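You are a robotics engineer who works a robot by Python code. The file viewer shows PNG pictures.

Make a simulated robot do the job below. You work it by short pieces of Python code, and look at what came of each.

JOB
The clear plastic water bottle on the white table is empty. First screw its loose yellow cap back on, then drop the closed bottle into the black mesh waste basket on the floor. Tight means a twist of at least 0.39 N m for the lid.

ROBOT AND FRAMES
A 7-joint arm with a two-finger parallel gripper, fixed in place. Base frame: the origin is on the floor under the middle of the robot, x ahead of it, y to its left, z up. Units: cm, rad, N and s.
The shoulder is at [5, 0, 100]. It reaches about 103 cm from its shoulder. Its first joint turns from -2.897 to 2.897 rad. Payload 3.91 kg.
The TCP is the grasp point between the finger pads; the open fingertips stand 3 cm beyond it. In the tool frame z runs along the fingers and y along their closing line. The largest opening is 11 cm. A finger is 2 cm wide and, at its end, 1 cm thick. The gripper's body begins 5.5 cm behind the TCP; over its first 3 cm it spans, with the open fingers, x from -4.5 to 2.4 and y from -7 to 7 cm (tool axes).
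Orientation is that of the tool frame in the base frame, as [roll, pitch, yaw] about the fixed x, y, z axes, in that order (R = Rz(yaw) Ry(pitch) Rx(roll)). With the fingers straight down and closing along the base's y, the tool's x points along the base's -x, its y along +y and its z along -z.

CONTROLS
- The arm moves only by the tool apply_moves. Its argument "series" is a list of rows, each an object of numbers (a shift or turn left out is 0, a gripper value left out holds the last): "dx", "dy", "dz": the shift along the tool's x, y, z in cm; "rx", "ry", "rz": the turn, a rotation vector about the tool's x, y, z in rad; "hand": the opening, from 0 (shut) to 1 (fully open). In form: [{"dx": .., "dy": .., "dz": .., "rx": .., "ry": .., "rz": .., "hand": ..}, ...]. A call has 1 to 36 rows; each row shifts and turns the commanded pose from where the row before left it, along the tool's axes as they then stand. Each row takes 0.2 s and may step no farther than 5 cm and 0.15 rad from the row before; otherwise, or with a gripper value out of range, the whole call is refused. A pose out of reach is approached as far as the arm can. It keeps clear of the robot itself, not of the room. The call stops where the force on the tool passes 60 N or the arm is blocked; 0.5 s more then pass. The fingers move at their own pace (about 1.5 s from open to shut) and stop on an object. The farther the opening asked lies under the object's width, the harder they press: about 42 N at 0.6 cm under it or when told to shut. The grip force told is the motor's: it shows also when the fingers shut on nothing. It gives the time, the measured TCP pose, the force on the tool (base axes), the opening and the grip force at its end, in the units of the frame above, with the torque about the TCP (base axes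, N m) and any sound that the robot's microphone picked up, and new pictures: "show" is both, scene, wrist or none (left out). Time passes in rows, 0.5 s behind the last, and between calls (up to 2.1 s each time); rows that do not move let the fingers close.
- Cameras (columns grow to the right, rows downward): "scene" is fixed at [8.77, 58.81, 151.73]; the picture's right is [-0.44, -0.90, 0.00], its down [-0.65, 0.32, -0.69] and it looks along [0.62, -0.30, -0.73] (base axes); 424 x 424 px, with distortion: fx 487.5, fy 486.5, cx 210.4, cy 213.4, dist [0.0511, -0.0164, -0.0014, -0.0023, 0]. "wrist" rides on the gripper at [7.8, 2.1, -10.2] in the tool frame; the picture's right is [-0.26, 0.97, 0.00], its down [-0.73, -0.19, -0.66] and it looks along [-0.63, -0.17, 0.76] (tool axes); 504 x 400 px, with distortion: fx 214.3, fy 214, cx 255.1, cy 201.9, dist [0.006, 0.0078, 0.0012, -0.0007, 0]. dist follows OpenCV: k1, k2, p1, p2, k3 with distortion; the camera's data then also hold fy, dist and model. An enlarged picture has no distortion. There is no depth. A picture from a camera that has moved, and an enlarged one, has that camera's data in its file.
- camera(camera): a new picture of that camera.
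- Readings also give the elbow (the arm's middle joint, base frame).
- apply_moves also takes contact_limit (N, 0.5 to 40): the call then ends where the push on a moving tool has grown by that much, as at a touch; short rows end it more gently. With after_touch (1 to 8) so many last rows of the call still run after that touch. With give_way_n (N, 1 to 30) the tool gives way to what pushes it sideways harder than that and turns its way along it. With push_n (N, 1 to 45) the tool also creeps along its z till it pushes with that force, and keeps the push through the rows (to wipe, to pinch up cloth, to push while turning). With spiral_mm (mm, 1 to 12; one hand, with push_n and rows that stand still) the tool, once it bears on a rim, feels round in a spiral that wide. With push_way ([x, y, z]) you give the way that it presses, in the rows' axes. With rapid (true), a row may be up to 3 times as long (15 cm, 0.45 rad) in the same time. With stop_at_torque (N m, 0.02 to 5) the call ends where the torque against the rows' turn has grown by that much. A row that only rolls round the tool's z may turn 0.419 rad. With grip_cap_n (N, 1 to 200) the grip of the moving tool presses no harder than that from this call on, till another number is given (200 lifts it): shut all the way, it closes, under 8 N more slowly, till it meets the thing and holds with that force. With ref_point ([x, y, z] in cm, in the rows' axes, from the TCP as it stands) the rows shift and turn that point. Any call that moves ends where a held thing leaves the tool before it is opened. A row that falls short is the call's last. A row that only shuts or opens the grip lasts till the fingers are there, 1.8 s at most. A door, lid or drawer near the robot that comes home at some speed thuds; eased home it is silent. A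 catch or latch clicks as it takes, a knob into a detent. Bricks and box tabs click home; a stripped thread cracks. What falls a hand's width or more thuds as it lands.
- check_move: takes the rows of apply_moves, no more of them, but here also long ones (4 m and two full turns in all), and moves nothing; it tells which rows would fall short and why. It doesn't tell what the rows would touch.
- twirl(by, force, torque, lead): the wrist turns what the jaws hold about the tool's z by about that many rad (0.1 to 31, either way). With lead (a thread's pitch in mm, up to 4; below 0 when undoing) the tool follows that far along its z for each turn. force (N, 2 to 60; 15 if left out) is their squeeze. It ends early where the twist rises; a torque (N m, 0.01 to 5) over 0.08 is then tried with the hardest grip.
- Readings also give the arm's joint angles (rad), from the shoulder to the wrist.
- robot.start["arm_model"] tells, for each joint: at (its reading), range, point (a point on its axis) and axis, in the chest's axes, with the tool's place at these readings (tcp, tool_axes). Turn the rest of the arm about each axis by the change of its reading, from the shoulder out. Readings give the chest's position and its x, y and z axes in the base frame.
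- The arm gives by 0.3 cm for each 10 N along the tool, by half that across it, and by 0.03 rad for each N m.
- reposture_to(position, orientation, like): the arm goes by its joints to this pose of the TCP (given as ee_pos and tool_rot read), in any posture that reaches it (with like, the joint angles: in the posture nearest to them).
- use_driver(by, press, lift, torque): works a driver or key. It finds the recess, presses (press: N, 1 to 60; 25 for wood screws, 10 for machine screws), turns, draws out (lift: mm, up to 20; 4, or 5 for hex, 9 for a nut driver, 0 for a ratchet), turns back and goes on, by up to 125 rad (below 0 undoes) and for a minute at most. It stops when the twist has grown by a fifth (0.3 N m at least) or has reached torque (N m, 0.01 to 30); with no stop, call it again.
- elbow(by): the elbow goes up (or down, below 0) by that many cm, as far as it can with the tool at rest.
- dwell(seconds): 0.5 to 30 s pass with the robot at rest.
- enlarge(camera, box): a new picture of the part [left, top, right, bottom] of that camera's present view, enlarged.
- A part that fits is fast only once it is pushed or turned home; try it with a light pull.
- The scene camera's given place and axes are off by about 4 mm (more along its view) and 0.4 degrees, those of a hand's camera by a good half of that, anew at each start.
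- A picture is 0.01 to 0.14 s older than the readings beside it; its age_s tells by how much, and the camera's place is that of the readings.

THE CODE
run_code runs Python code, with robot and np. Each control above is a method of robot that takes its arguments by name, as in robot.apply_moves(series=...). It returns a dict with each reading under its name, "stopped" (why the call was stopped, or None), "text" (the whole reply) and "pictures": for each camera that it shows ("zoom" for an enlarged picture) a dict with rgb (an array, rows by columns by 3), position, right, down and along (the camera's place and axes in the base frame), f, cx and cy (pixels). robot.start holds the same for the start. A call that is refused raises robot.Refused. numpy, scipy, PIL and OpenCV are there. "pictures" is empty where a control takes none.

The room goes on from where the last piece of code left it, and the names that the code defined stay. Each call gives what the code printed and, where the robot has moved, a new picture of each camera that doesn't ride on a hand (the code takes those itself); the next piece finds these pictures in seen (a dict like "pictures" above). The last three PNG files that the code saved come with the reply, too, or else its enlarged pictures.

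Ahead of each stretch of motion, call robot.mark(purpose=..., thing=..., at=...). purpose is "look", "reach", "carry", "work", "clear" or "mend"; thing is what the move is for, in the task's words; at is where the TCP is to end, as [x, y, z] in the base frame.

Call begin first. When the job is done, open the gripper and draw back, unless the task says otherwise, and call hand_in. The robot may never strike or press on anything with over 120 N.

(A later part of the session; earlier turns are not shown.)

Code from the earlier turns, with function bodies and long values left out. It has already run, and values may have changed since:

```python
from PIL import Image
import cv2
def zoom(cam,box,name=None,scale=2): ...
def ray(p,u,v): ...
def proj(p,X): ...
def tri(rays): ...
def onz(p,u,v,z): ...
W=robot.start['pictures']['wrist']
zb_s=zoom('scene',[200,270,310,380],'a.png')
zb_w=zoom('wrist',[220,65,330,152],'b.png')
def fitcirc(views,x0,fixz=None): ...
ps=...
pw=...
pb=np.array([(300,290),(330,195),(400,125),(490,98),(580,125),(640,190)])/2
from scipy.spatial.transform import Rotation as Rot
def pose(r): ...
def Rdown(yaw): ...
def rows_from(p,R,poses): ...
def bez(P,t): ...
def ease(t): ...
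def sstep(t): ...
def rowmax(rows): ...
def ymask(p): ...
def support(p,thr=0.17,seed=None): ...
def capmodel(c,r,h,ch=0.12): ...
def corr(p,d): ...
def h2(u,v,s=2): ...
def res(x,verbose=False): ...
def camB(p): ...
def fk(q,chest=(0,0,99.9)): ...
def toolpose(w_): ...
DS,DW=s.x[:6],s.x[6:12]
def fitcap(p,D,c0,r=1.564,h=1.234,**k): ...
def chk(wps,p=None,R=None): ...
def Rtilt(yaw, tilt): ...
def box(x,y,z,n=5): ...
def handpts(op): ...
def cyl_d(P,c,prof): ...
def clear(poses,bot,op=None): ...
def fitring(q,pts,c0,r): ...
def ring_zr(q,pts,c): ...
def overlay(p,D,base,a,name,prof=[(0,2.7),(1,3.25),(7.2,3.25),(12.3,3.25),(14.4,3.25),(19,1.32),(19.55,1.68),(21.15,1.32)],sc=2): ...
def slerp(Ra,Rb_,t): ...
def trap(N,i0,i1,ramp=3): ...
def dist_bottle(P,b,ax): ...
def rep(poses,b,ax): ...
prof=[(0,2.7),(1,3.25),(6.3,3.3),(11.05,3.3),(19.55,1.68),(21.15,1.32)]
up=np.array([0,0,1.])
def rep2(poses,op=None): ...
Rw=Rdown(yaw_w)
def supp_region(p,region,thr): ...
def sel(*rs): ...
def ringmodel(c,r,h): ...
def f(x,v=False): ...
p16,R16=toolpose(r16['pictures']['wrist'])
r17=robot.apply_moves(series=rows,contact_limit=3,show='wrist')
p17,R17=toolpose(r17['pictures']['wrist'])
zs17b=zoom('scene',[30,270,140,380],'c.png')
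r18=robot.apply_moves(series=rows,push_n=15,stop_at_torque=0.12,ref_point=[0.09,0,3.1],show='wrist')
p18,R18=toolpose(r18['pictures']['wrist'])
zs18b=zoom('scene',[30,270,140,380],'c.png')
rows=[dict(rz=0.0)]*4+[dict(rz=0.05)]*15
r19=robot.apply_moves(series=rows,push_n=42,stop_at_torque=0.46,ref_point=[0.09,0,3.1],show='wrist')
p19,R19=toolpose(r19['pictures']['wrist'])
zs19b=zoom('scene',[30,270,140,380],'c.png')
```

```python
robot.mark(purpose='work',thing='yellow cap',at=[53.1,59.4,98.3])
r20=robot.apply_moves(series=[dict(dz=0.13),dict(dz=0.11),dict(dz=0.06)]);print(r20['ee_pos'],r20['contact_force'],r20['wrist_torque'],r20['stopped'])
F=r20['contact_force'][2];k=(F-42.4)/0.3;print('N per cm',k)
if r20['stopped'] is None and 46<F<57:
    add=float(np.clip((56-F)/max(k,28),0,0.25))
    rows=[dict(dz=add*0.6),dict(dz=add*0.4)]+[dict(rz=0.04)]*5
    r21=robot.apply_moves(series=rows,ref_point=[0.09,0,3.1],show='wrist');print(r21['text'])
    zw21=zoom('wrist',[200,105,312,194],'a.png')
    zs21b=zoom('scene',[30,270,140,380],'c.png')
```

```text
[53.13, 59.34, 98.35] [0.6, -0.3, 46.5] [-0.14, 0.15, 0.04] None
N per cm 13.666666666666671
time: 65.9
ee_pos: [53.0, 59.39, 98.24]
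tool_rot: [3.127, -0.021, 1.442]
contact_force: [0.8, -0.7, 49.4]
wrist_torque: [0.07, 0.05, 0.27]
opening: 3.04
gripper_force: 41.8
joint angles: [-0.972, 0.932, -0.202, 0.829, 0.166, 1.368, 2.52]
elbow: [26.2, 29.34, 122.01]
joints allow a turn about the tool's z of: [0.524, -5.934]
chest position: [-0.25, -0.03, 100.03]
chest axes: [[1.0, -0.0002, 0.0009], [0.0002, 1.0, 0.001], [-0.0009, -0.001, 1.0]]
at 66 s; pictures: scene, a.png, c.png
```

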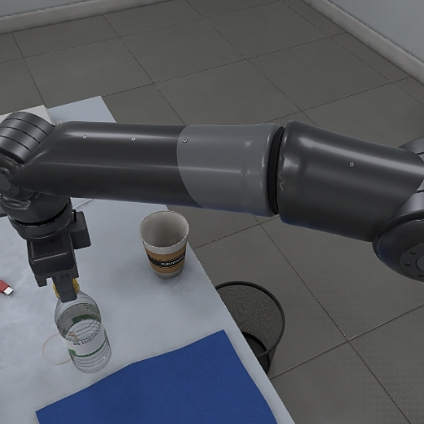

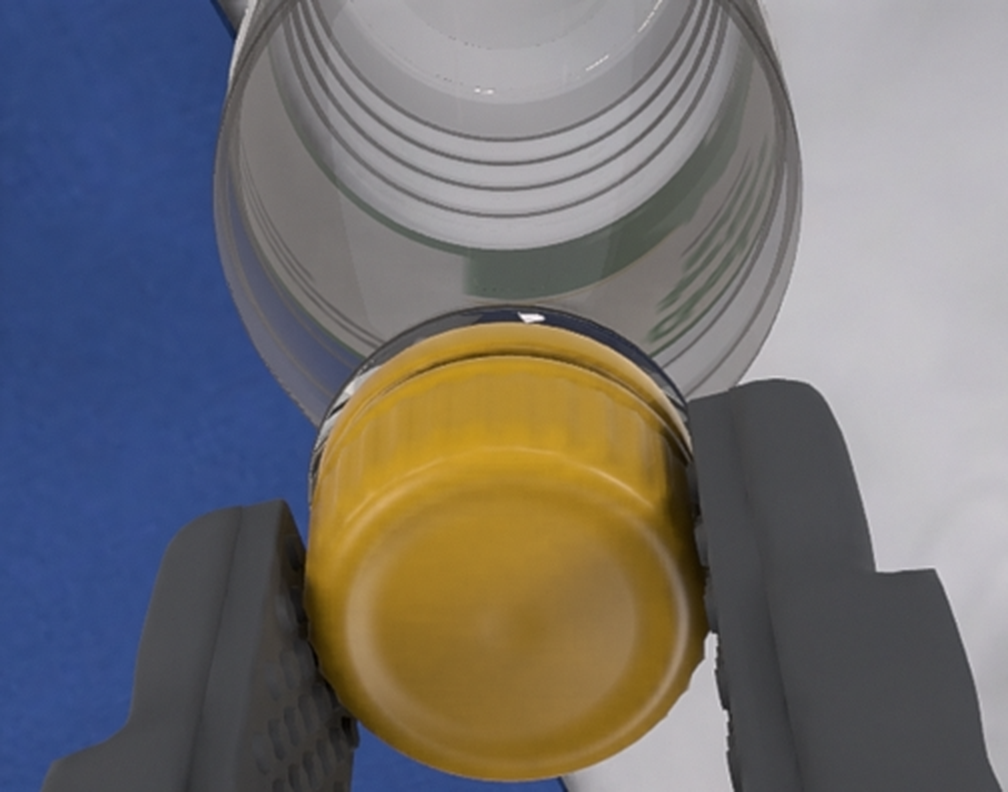

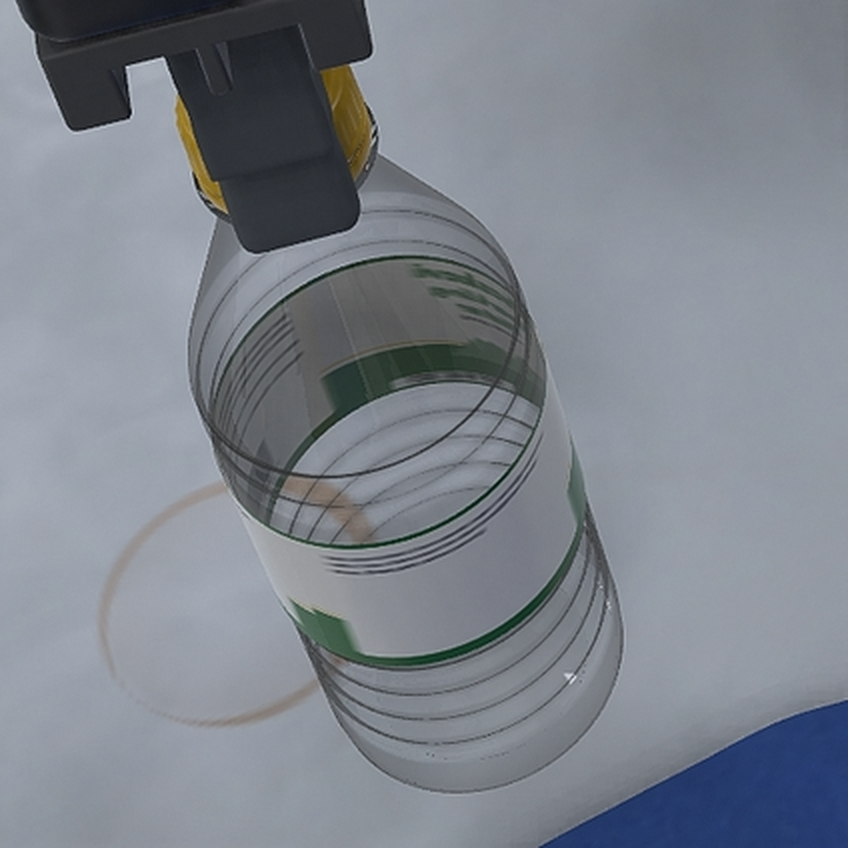

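```python
robot.mark(purpose='work',thing='yellow cap',at=[53.05,59.4,98.2])
r22=robot.apply_moves(series=[dict(dz=0.14),dict(dz=0.14),dict(dz=0.07),dict(),dict()]);print(r22['time'],r22['ee_pos'],r22['contact_force'],r22.get('mean force'),r22['wrist_torque'],r22['stopped'])
F=r22['contact_force'][2]
if r22['stopped'] is None and 50<F<58.5:
    add=float(np.clip((56-F)/25,0,0.2))
    rows=([dict(dz=add)] if add>0.02 else [])+[dict(rz=0.05)]*6
    r23=robot.apply_moves(series=rows,stop_at_torque=0.42,ref_point=[0.09,0,3.1],show='wrist');print(r23['text'])
    zw23=zoom('wrist',[200,105,312,194],'a.png')
    zs23b=zoom('scene',[30,270,140,380],'c.png')
```

```text
67.0 [53.17, 59.42, 98.35] [-0.6, -1.2, 58.3] [-1.17, -1.18, 58.24] [-0.01, 0.09, 0.04] None
time: 69.7
ee_pos: [53.18, 59.4, 98.05]
tool_rot: [3.138, -0.03, 1.15]
contact_force: [-0.8, -0.6, 52.6]
wrist_torque: [0.01, 0.0, 0.32]
opening: 3.0
gripper_force: 42.3
joint angles: [-0.993, 0.934, -0.255, 0.841, 0.213, 1.358, 2.791]
elbow: [25.5, 29.68, 121.8]
joints allow a turn about the tool's z of: [0.349, -6.283]
chest position: [-0.26, -0.03, 100.03]
chest axes: [[1.0, -0.0002, 0.0009], [0.0002, 1.0, 0.001], [-0.0009, -0.001, 1.0]]
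at 70 s; pictures: scene, a.png, c.png
```

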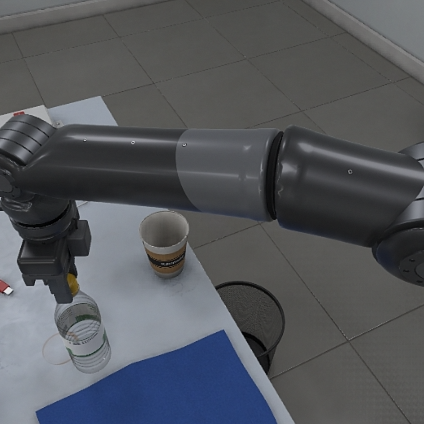

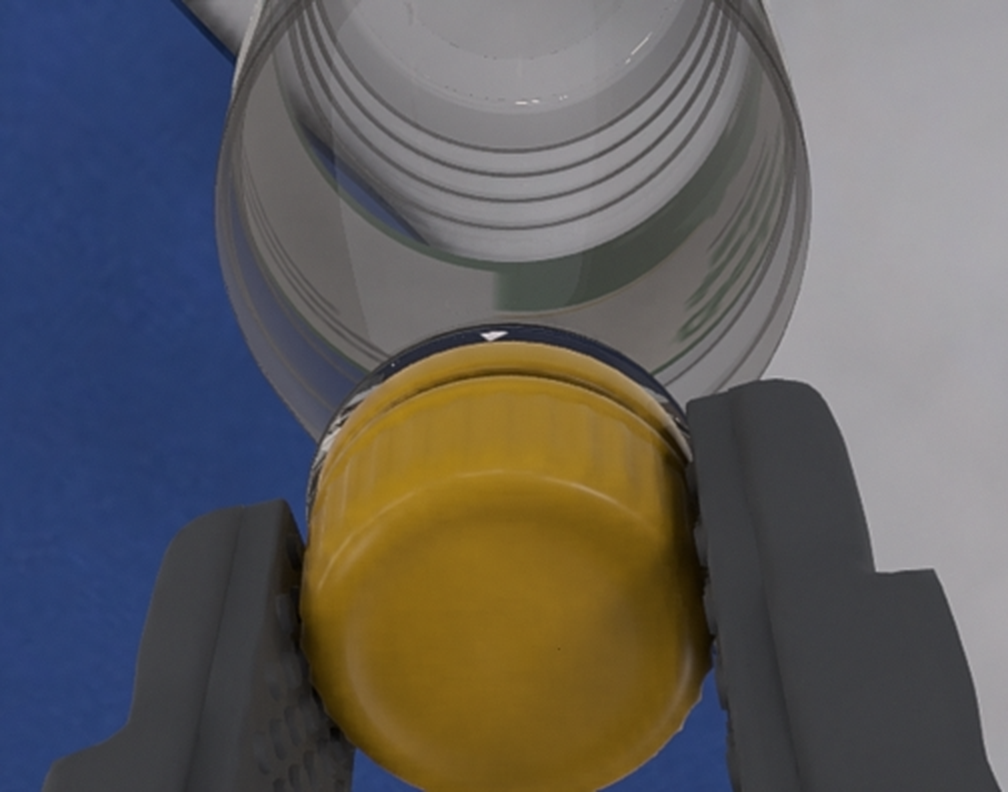

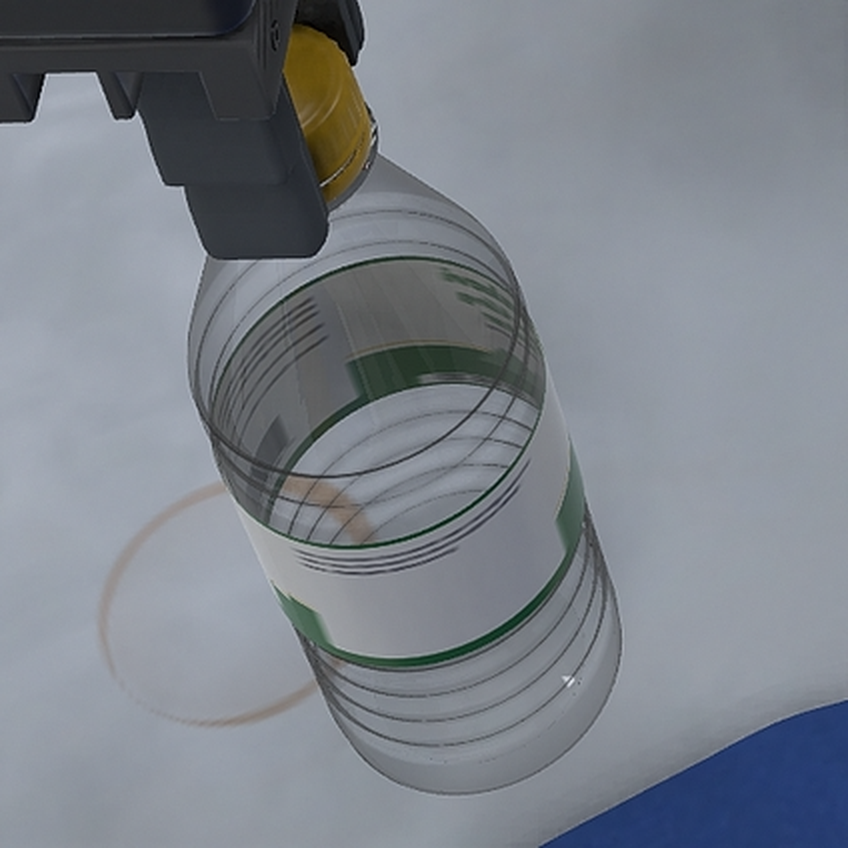

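```python
Wn=robot.camera(camera='wrist')['pictures']['wrist']
Image.fromarray(Wn['rgb']).resize((1008,800),Image.LANCZOS).save('a.png')
zcl0=zoom('scene',[30,300,300,424],'b.png',scale=3)
zcl1=zoom('scene',[175,315,245,385])
im=zcl0['rgb'].astype(float);b=im[...,2];m=(im[...,2]-im[...,0])>45
g_=np.clip((cv2.GaussianBlur(b,(0,0),1.2)-np.percentile(b[m],1))/(np.percentile(b[m],99)-np.percentile(b[m],1)),0,1)*255
Image.fromarray((g_*m).astype(np.uint8)).resize((im.shape[1]*3,im.shape[0]*3)).save('c.png')
# label angle at each stage, from unwrapping the label in the scene zooms
def unwrap(p,c=(53.2,59.58)):
    q=corr(p,DS);th=np.radians(np.arange(120,240,0.25));zs=np.arange(81.5,85.8,0.05)
    P=np.array([[c[0]+3.3*np.cos(t),c[1]+3.3*np.sin(t),z] for z in zs for t in th]);uv=proj(q,P).astype(np.float32).reshape(len(zs),len(th),2)
    g=cv2.remap(p['rgb'].astype(np.float32).mean(2),uv[...,0],uv[...,1],cv2.INTER_LINEAR);return g-cv2.GaussianBlur(g,(0,0),12)
U=[unwrap(p) for p in (zs17b,zs18b,zs19b,zs21b,zs23b)];yw=[r_['tool_rot'][2] for r_ in (r17,r18,r19,r21,r23)]
for i in range(4):
    best=max(((np.corrcoef(U[i][3:-3,k:].ravel(),U[i+1][3+j:len(U[0])-3+j,:U[0].shape[1]-k].ravel())[0,1],k) for k in range(0,220) for j in (-2,-1,0,1,2)))
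    print('bottle turned',round(np.radians(best[1]*.25),3),'corr',round(best[0],2),'tool turned',round((yw[i]-yw[i+1])%(2*np.pi),3))
```

```text
bottle turned 0.415 corr 0.95 tool turned 4.686
bottle turned 0.607 corr 0.92 tool turned 0.731
bottle turned 0.153 corr 0.9 tool turned 0.205
bottle turned 0.196 corr 0.9 tool turned 0.292
at 70 s; pictures: a.png, b.png, c.png
```

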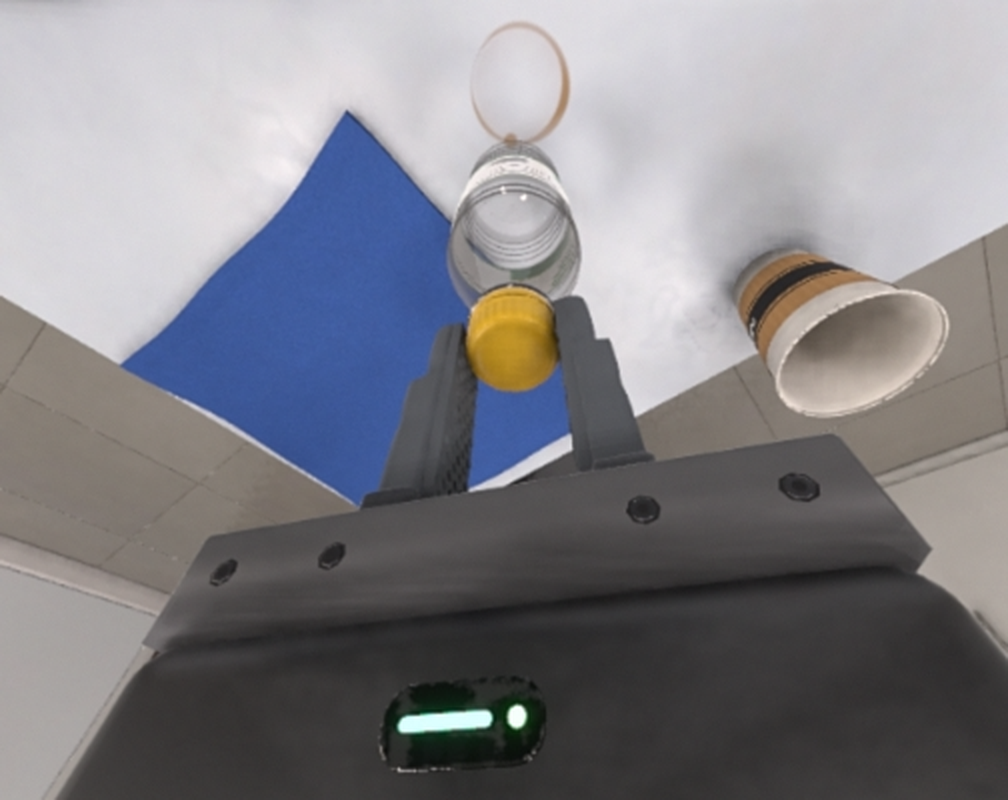

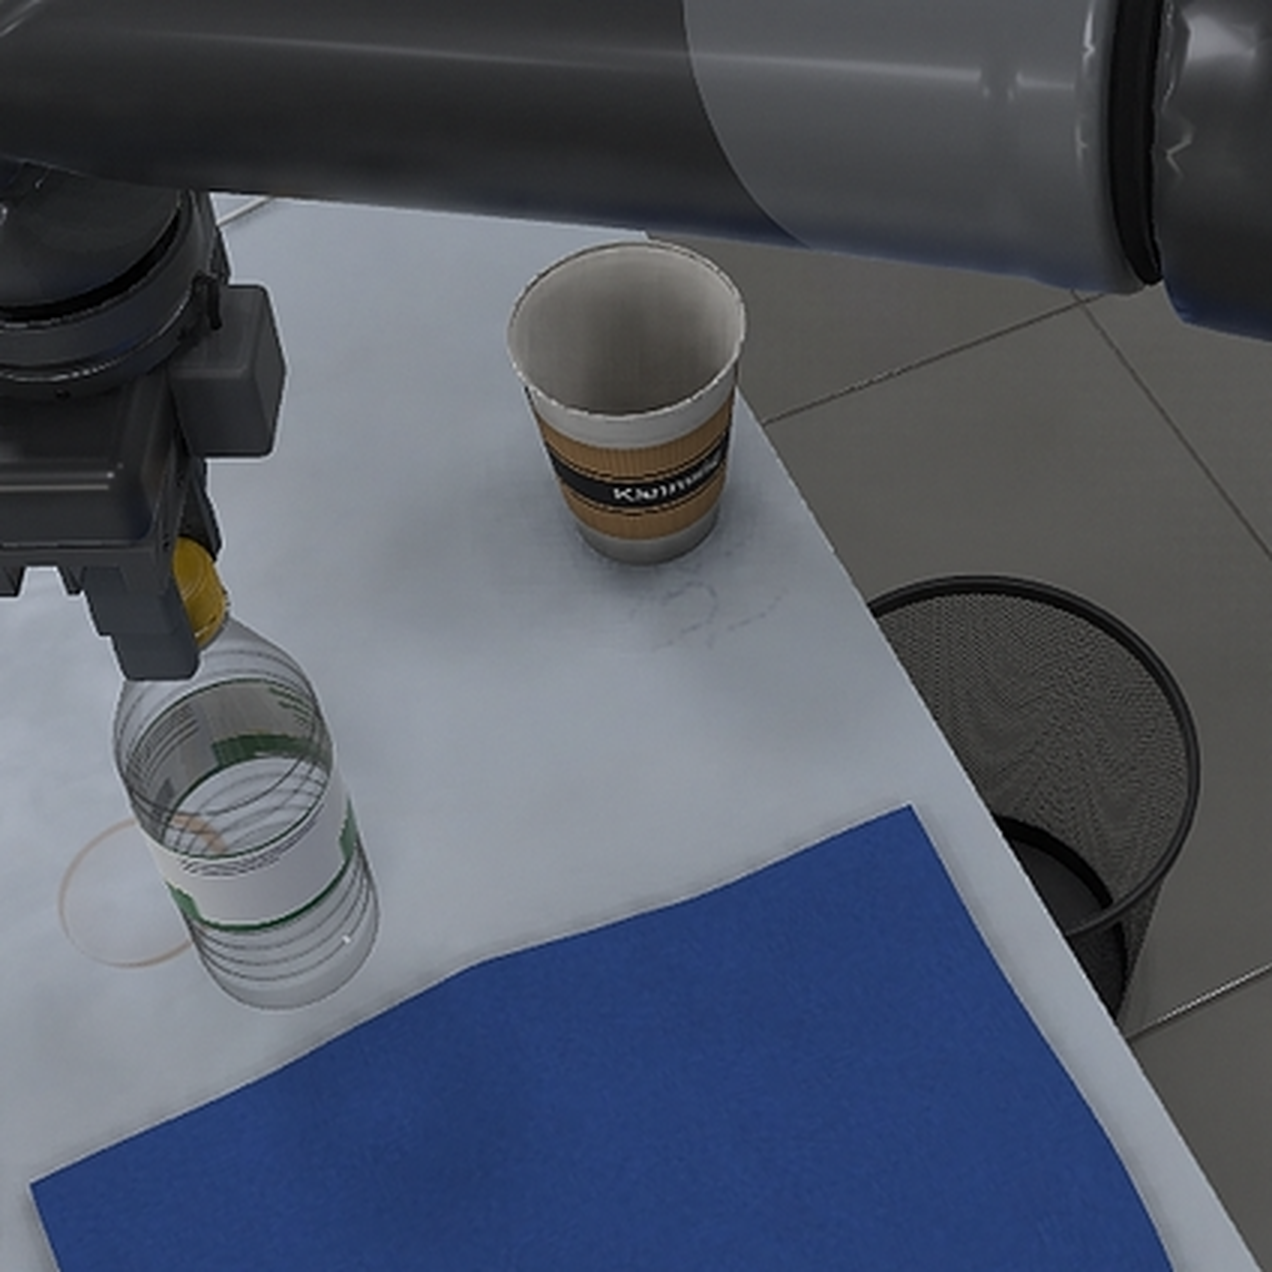

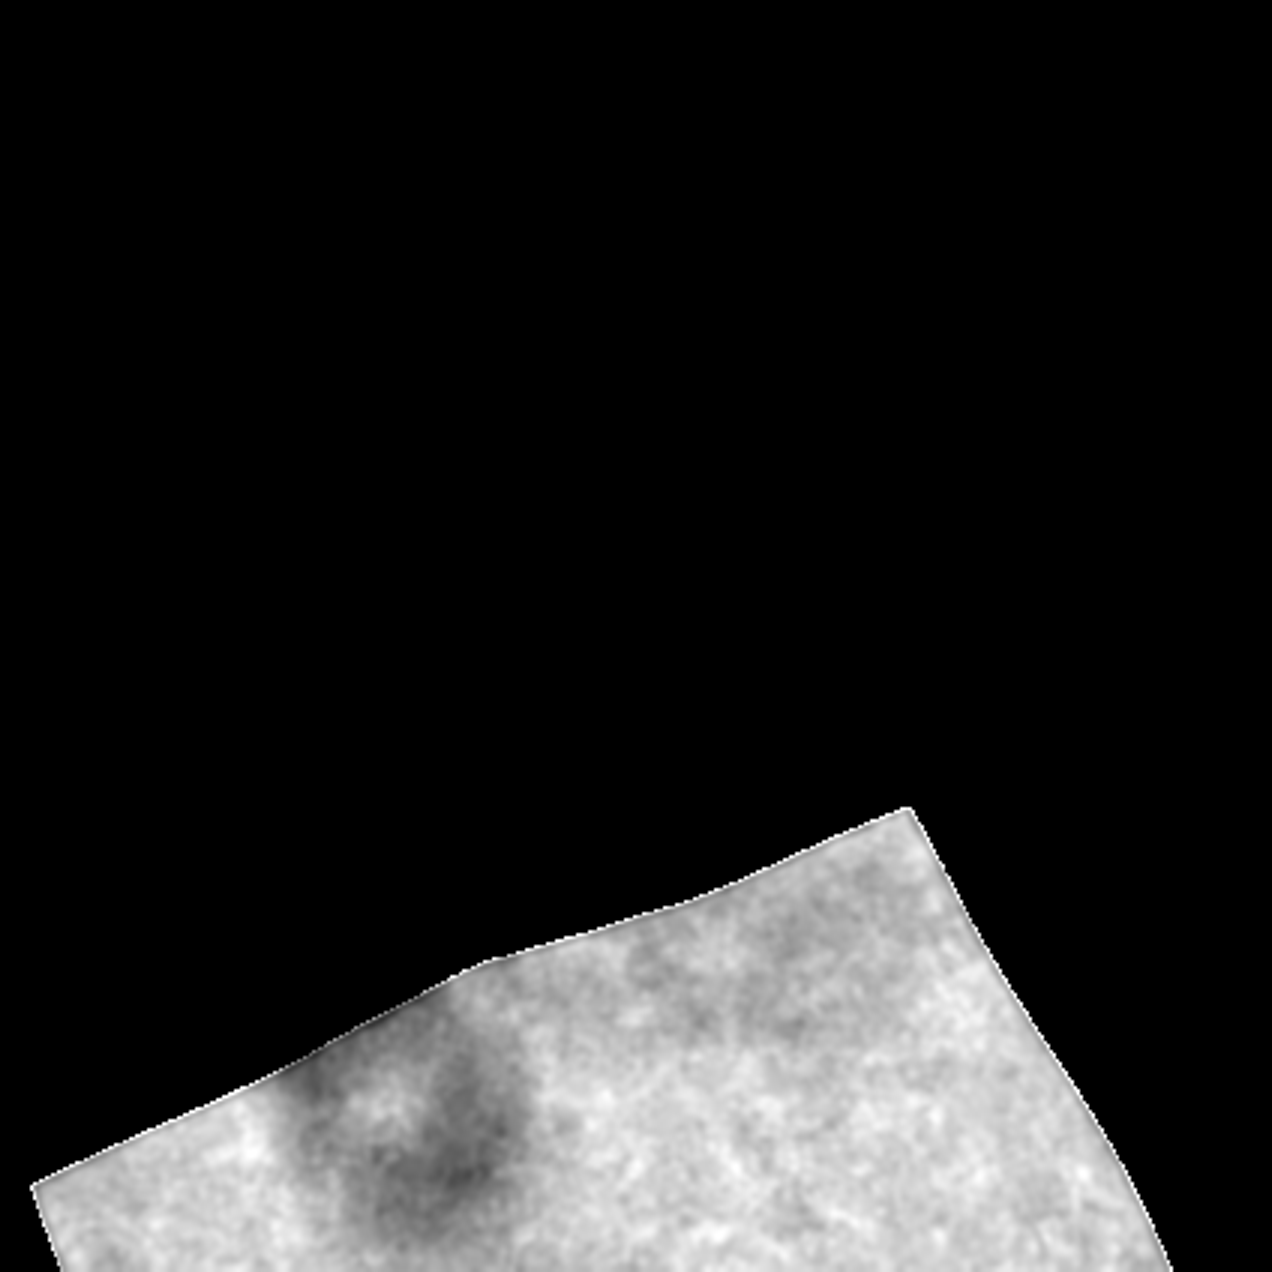

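```python
yaw0=1.135;pA=np.array([53.15,59.4,95.9]);RA=Rdown(yaw0);tgt=np.array([42.8,57.5,99.3])
poses=[(pA+[0,0,z],RA,None) for z in (0.6,1.5,2.5,3.4)]
N=10;pr=trap(N,0,10,2);ctrl=[pA+[0,0,3.4],pA+[0,0,5.2],tgt+[0,0,1.8],tgt]
poses+=[(bez(ctrl,0.5*sstep(i/N)+0.5*i/N),Rdown(yaw0+1.0*pr[i-1]),None) for i in range(1,N+1)]
rows=rows_from(pA,RA,poses);print(rowmax(rows),robot.check_move(series=rows)['text'])
robot.mark(purpose='carry',thing='water bottle',at=[42.8,57.5,98.3])
r24=robot.apply_moves(series=rows,show='wrist');print(r24['text'])
W24=r24['pictures']['wrist'];p24,R24=toolpose(W24);print(p24)
Image.fromarray(W24['rgb']).resize((1008,800),Image.LANCZOS).save('a.png')
zs24=zoom('scene',[60,300,184,424]);overlay(zs24,DS,p24+R24@np.array([0.09,0,23.15]),up,'b.png',prof=prof)
```

```text
(np.float64(1.918939442252113), np.float64(0.12500000000000017)) every row is in reach
time: 73.1
ee_pos: [42.72, 57.5, 98.45]
tool_rot: [3.137, 0.0, 2.132]
contact_force: [0.1, 0.4, -0.4]
wrist_torque: [0.02, -0.01, -0.02]
opening: 3.0
gripper_force: 42.1
joint angles: [-1.033, 0.695, -0.073, 1.244, 0.049, 1.201, 1.97]
elbow: [20.64, 25.41, 129.68]
joints allow a turn about the tool's z of: [1.222, -5.585]
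chest position: [-0.05, -0.07, 99.96]
chest axes: [[1.0, -0.0002, -0.0001], [0.0002, 1.0, -0.0001], [0.0001, 0.0001, 1.0]]
[42.768 57.314 98.547]
at 73 s; pictures: scene, a.png, b.png
```

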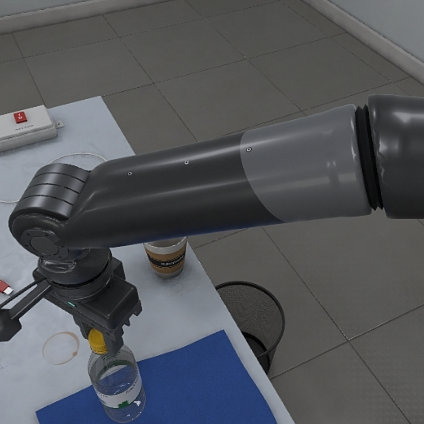

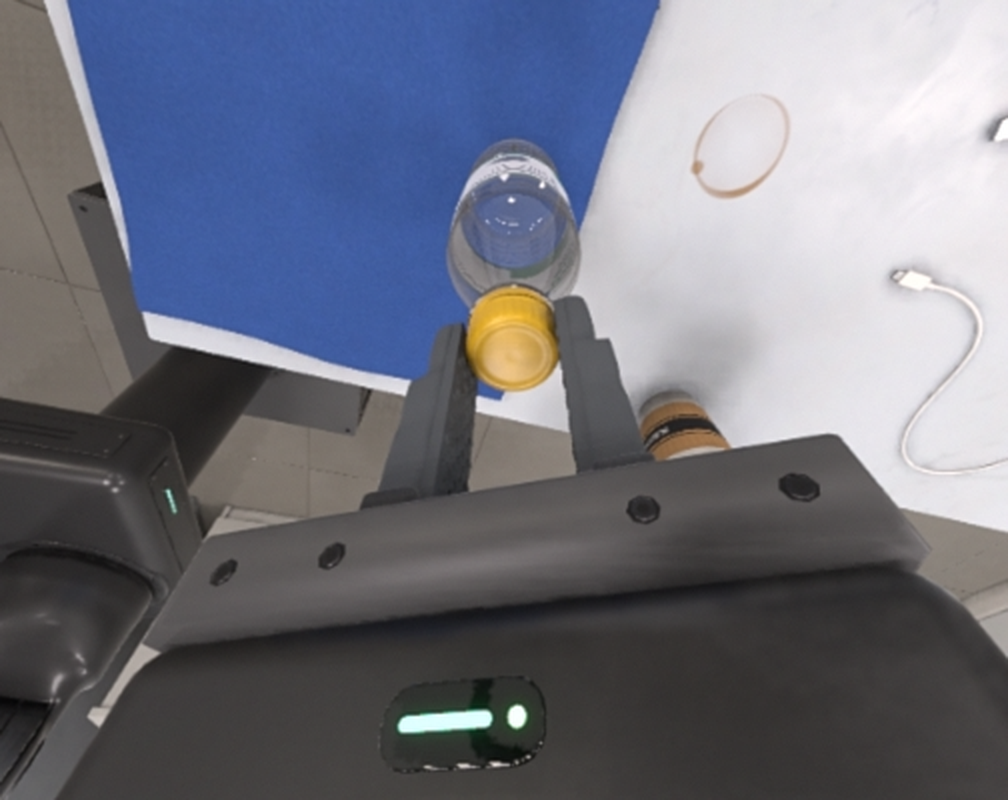

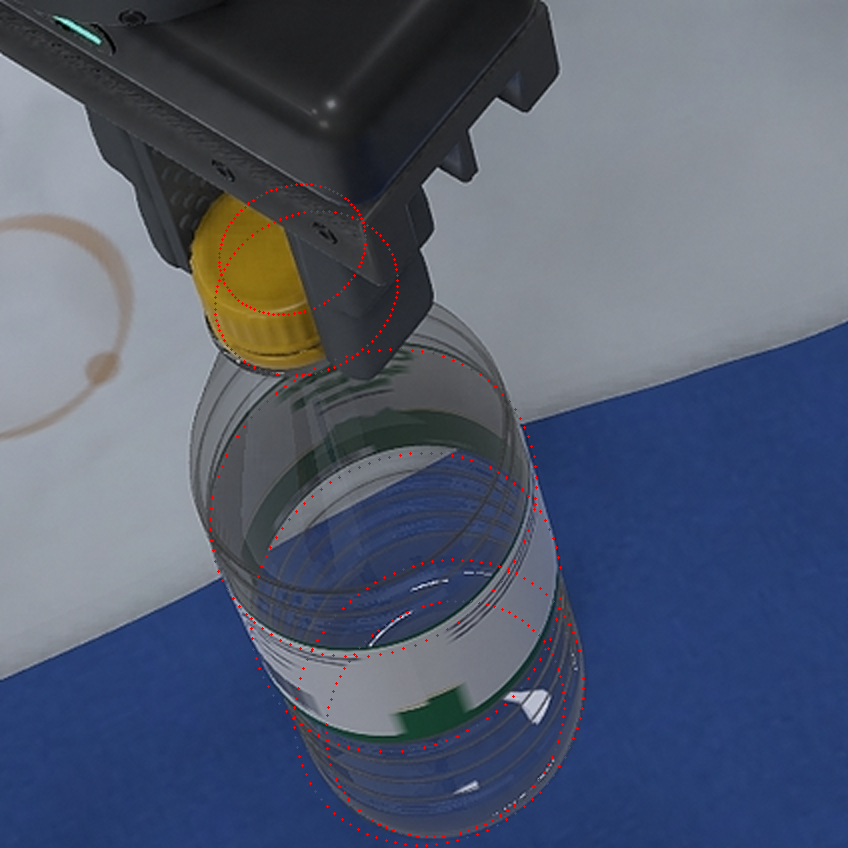

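```python
robot.mark(purpose='work',thing='yellow cap',at=[42.8,57.5,98.2])
rows=[dict(rz=0.0)]*5+[dict(rz=0.04)]*7
r25=robot.apply_moves(series=rows,push_n=42,stop_at_torque=0.46,ref_point=[0.09,0,2.8],show='wrist');print(r25['text'])
W25=r25['pictures']['wrist'];print('tool turned',r24['tool_rot'][2]-r25['tool_rot'][2])
Image.fromarray(W25['rgb']).resize((1008,800),Image.LANCZOS).save('a.png')
zs25=zoom('scene',[60,300,184,424],'b.png')
zw25=zoom('wrist',[200,105,312,194],'c.png')
```

```text
time: 75.9
ee_pos: [42.77, 57.67, 97.99]
tool_rot: [3.128, -0.01, 1.857]
contact_force: [-0.5, -0.5, 40.9]
wrist_torque: [0.04, 0.17, 0.09]
opening: 3.0
gripper_force: 42.0
joint angles: [-1.07, 0.702, -0.133, 1.253, 0.093, 1.176, 2.217]
elbow: [19.7, 25.91, 129.71]
joints allow a turn about the tool's z of: [1.222, -5.76]
chest position: [-0.05, 0.02, 99.95]
chest axes: [[1.0, -0.0002, 0.0006], [0.0002, 1.0, 0.0008], [-0.0006, -0.0008, 1.0]]
tool turned 0.27500000000000013
at 76 s; pictures: scene, a.png, b.png, c.png
```

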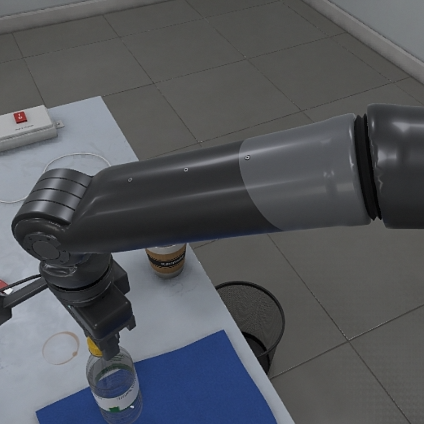

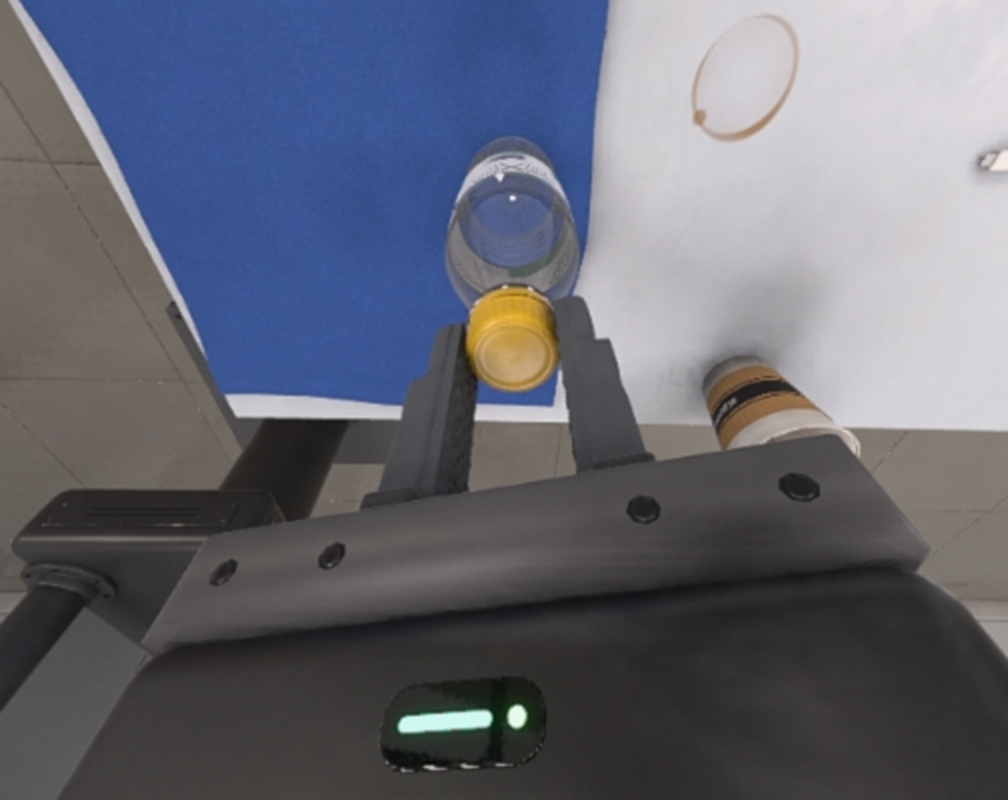

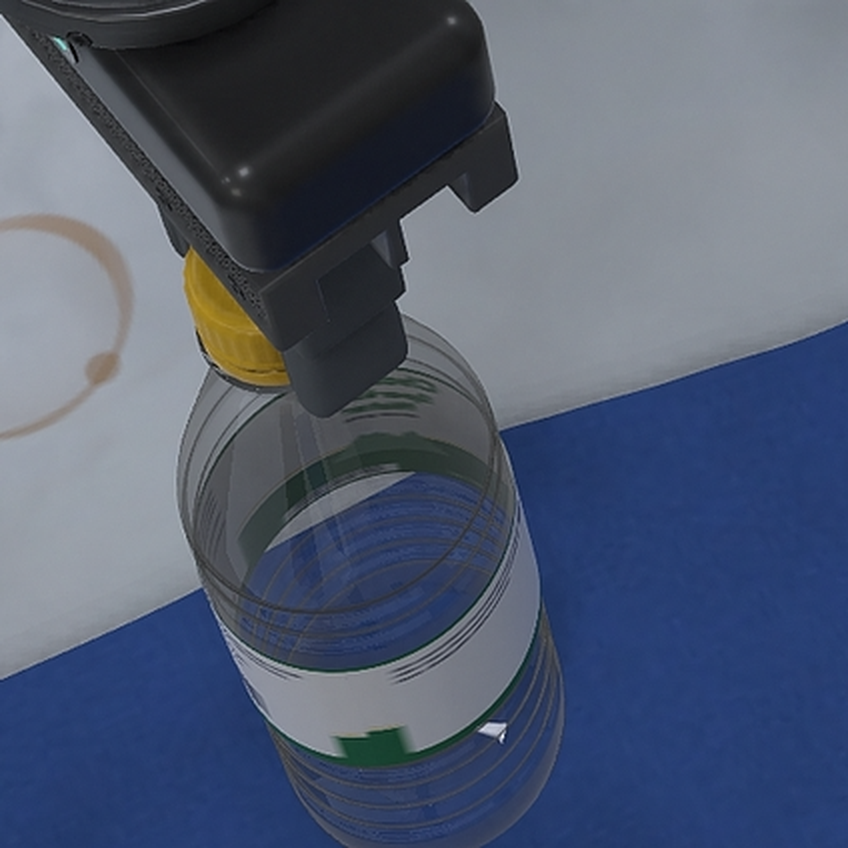

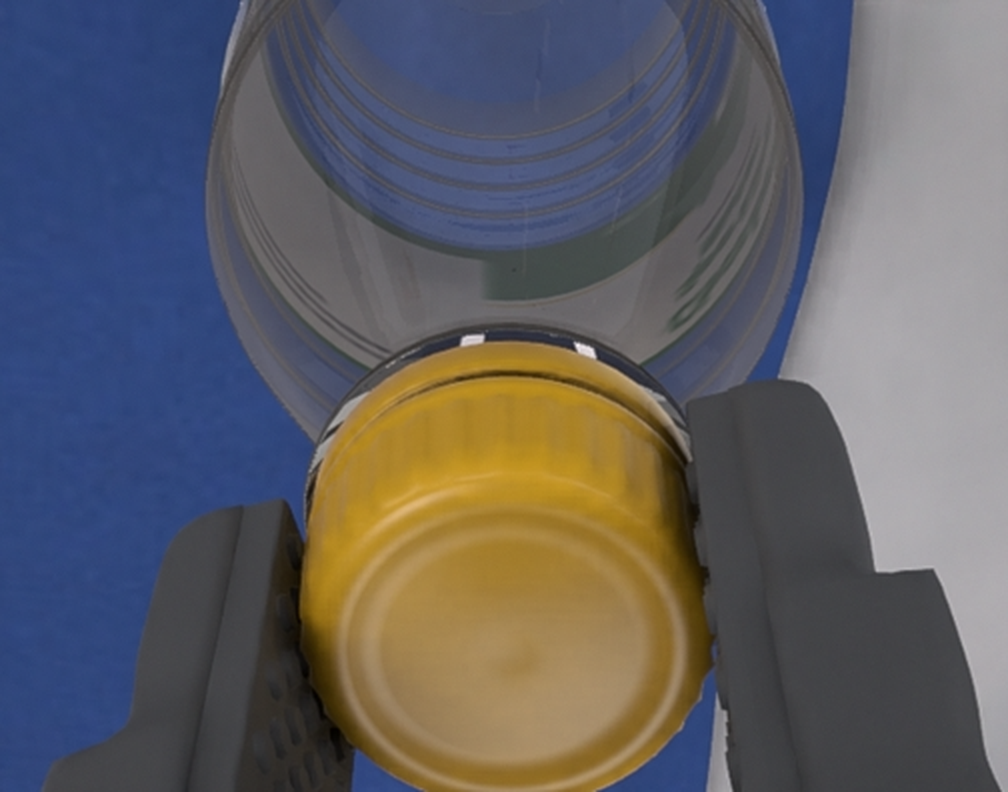

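```python
def shift(a_,b_,bx):
    x0,y0,x1,y1=bx;A_=a_['rgb'][y0:y1,x0:x1].astype(np.float32).mean(2);B_=b_['rgb'][y0:y1,x0:x1].astype(np.float32).mean(2)
    A_=cv2.GaussianBlur(A_,(0,0),1)-cv2.GaussianBlur(A_,(0,0),6);B_=cv2.GaussianBlur(B_,(0,0),1)-cv2.GaussianBlur(B_,(0,0),6)
    return cv2.phaseCorrelate(A_,B_,cv2.createHanningWindow(A_.shape[::-1],cv2.CV_32F))
for bx in [(296,330,360,420),(60,340,130,420),(290,170,420,230),(0,290,100,350)]: print(bx,shift(zs24,zs25,bx))
zcl2=zoom('scene',[30,300,300,424]);
def bm(p): im=p['rgb'].astype(int);return (im[...,2]-im[...,0])>45
print('changed cloth pixels outside the bottle',(bm(zcl0)^bm(zcl2))[:,215:].sum(),(bm(zcl0)^bm(zcl2))[:,:70].sum())
zb2=zoom('scene',[88,354,158,424],'a.png')
zb3=zoom('wrist',[215,50,299,117],'b.png')
```

```text
(296, 330, 360, 420) ((-0.08723722006223511, -0.08934186988888371), 1.0898707764016258)
(60, 340, 130, 420) ((-0.12502684049341894, -0.2439953680240805), 1.0382505946689182)
(290, 170, 420, 230) ((0.29537638307911607, 0.1010992493585654), 0.9718879671450015)
(0, 290, 100, 350) ((0.28078903111758535, -0.08048836474599952), 1.0151974561214447)
changed cloth pixels outside the bottle 9 2
at 76 s; pictures: a.png, b.png
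```

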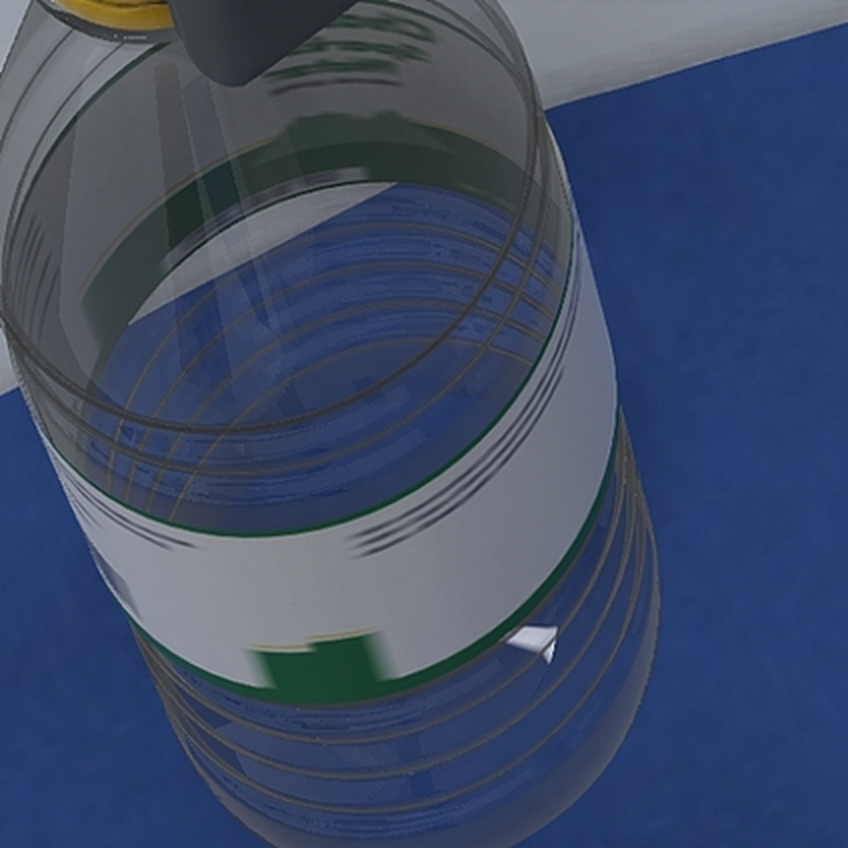

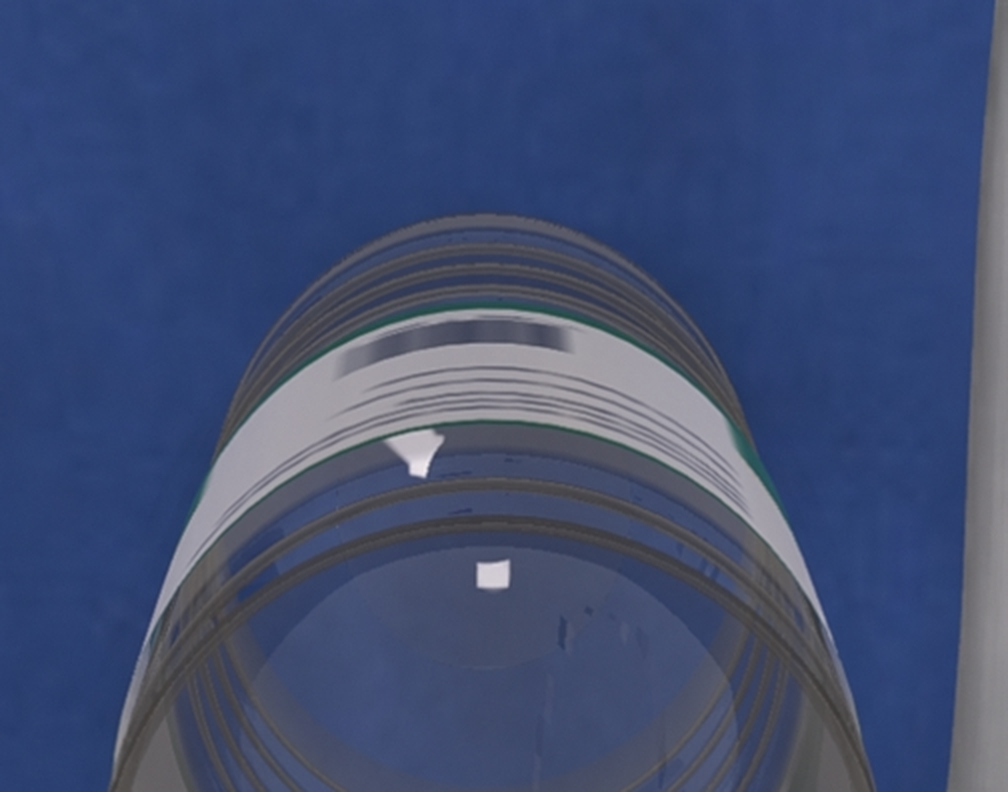

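```python
robot.mark(purpose='work',thing='yellow cap',at=[42.8,57.6,98.0])
rows=[dict(rz=0.0)]+[dict(rz=0.13)]*4
r26=robot.apply_moves(series=rows,push_n=45,stop_at_torque=0.42,ref_point=[0.09,0,2.8],show='wrist');print(r26['text'])
print('tool turned',r25['tool_rot'][2]-r26['tool_rot'][2])
zs26=zoom('scene',[60,300,184,424],'b.png')
zw26=zoom('wrist',[200,105,312,194],'c.png')
zb4=zoom('wrist',[215,50,299,117],'a.png')
```

```text
time: 77.6
ee_pos: [42.82, 57.66, 97.97]
tool_rot: [3.132, -0.012, 1.341]
contact_force: [0.3, -0.9, 44.5]
wrist_torque: [-0.03, 0.03, 0.1]
opening: 3.0
gripper_force: 41.4
joint angles: [-1.138, 0.71, -0.251, 1.253, 0.173, 1.182, 2.683]
elbow: [18.73, 27.13, 129.17]
joints allow a turn about the tool's z of: [0.698, -6.283]
chest position: [-0.05, 0.01, 99.95]
chest axes: [[1.0, -0.0002, 0.0006], [0.0002, 1.0, 0.0009], [-0.0006, -0.0009, 1.0]]
tool turned 0.516
at 78 s; pictures: scene, b.png, c.png, a.png
```

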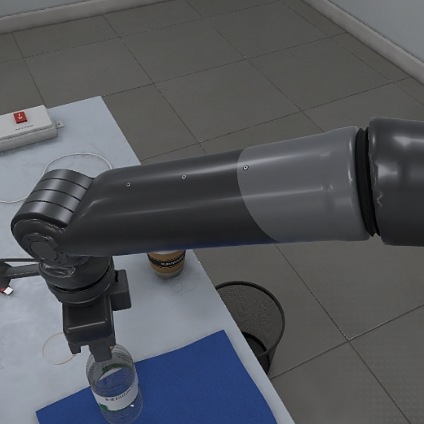

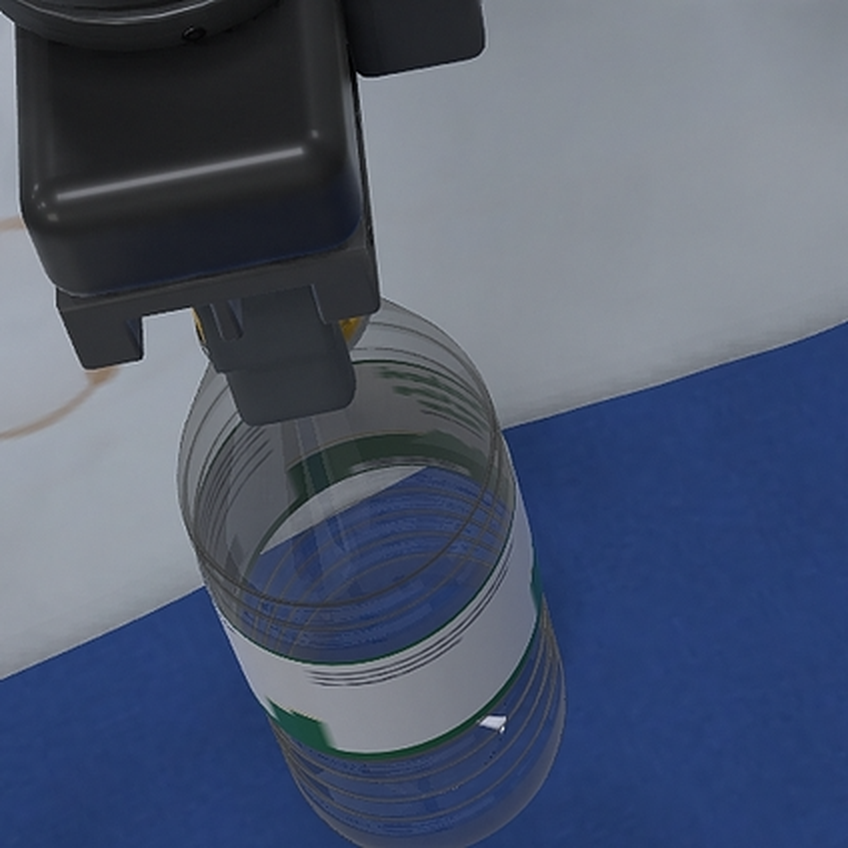

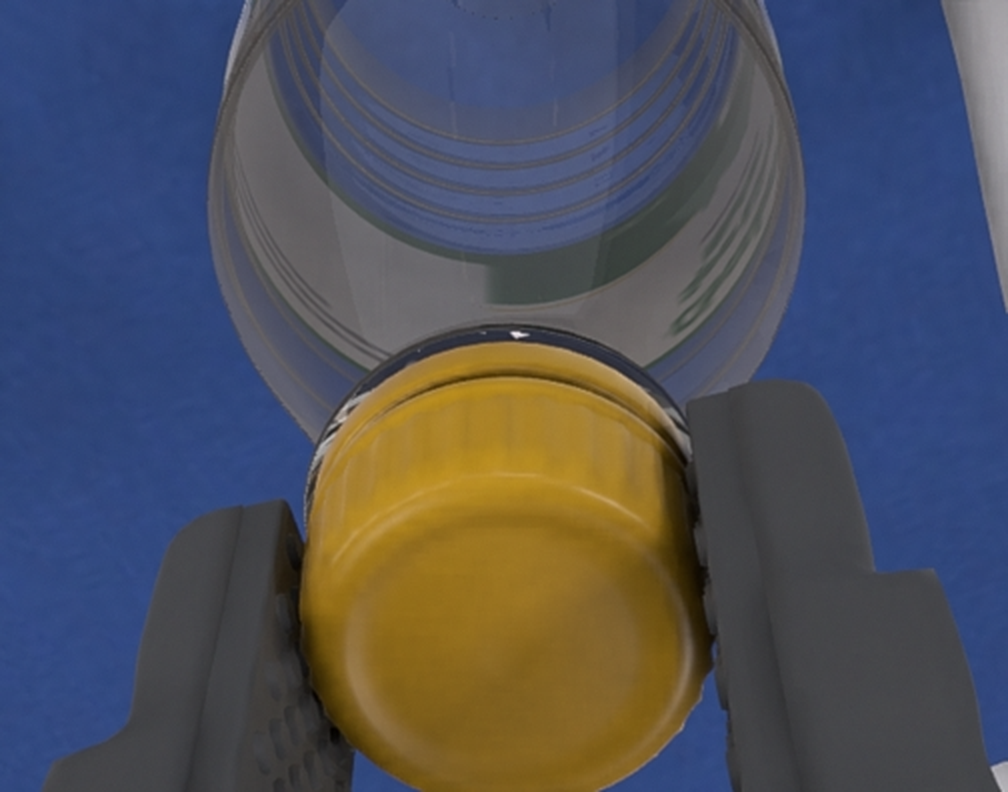

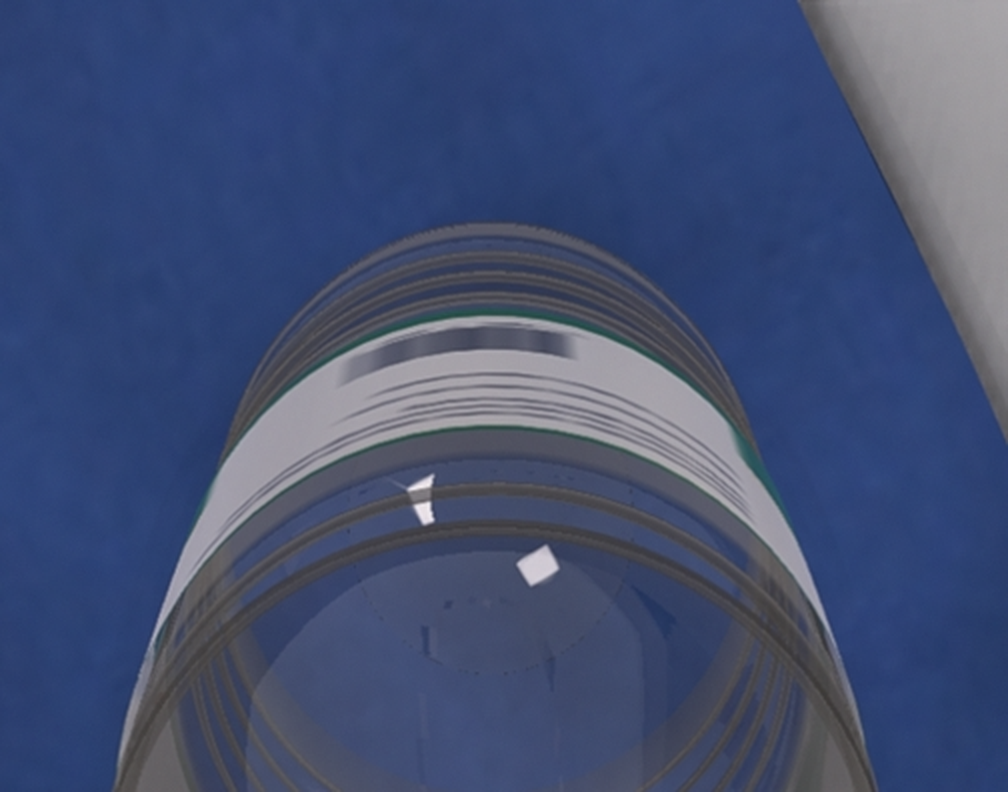

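```python
Wc=corr(W,DW)
for nm,uv in dict(plate1=(235,10),plate2=(305,16),plate3=(335,0),red=(315,25),foot1=(640,293),foot2=(688,400),tile=(400,200),tile2=(625,132)).items(): print(nm,onz(Wc,*h2(*uv),0).round(1))
print('basket rim',fitcirc([(corr(zb_s,DS),ps),(corr(zb_w,DW),pw)],[70,15,30,13]))
print('basket base',fitcirc([(corr(zb_w,DW),pb)],[70,15,0,11],0))
# top-down map of the floor from the first wrist picture
xs=np.arange(110,10,-0.2);ys=np.arange(50,-40,-0.2)
P=np.array([[x,y,0] for x in xs for y in ys]);uv=proj(Wc,P).astype(np.float32).reshape(len(xs),len(ys),2)
m=cv2.remap(W['rgb'],uv[...,0],uv[...,1],cv2.INTER_LINEAR);m=cv2.resize(m,None,fx=2,fy=2)
for x in range(20,110,10): cv2.putText(m,str(x),(2,int((110-x)*10)),0,0.5,(255,255,0))
for y in range(-30,50,10): cv2.putText(m,str(y),(int((50-y)*10),14),0,0.5,(255,255,0))
Image.fromarray(m).save('a.png')
pA=np.array([42.8,57.6,96.3]);RA=Rdown(1.335)
for spot in [(47,14),(50,12),(52,8)]:
    print(spot,chk([((42.8,57.6,102),RA),((48,18,100),Rdown(2.6)),((*spot,60),Rdown(3.2)),((*spot,21),Rdown(3.2)),((*spot,21),Rdown(2.4)),((*spot,58),Rdown(2.4)),((73.3,20.2,57),Rdown(3.0)),((73.3,20.2,43),Rdown(3.0))],pA,RA))
```

```text
plate1 [ 20.4 -36.2   0. ]
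plate2 [ 24.8 -22.5   0. ]
plate3 [ 24.2 -15.1   0. ]
red [ 26.6 -21.3   0. ]
foot1 [107.6  42.    0. ]
foot2 [156.8  56.5  -0. ]
tile [ 63.4 -18.7   0. ]
tile2 [63.3 41.3  0. ]
basket rim (array([72.706, 19.291, 28.608, 13.069]), np.float64(0.16487019947148226))
basket base (array([72.944, 19.337,  0.   , 10.712]), np.float64(0.023091815515665273))
(47, 14) every row is in reach
(50, 12) every row is in reach
(52, 8) every row is in reach
at 78 s; pictures: scene, a.png
```

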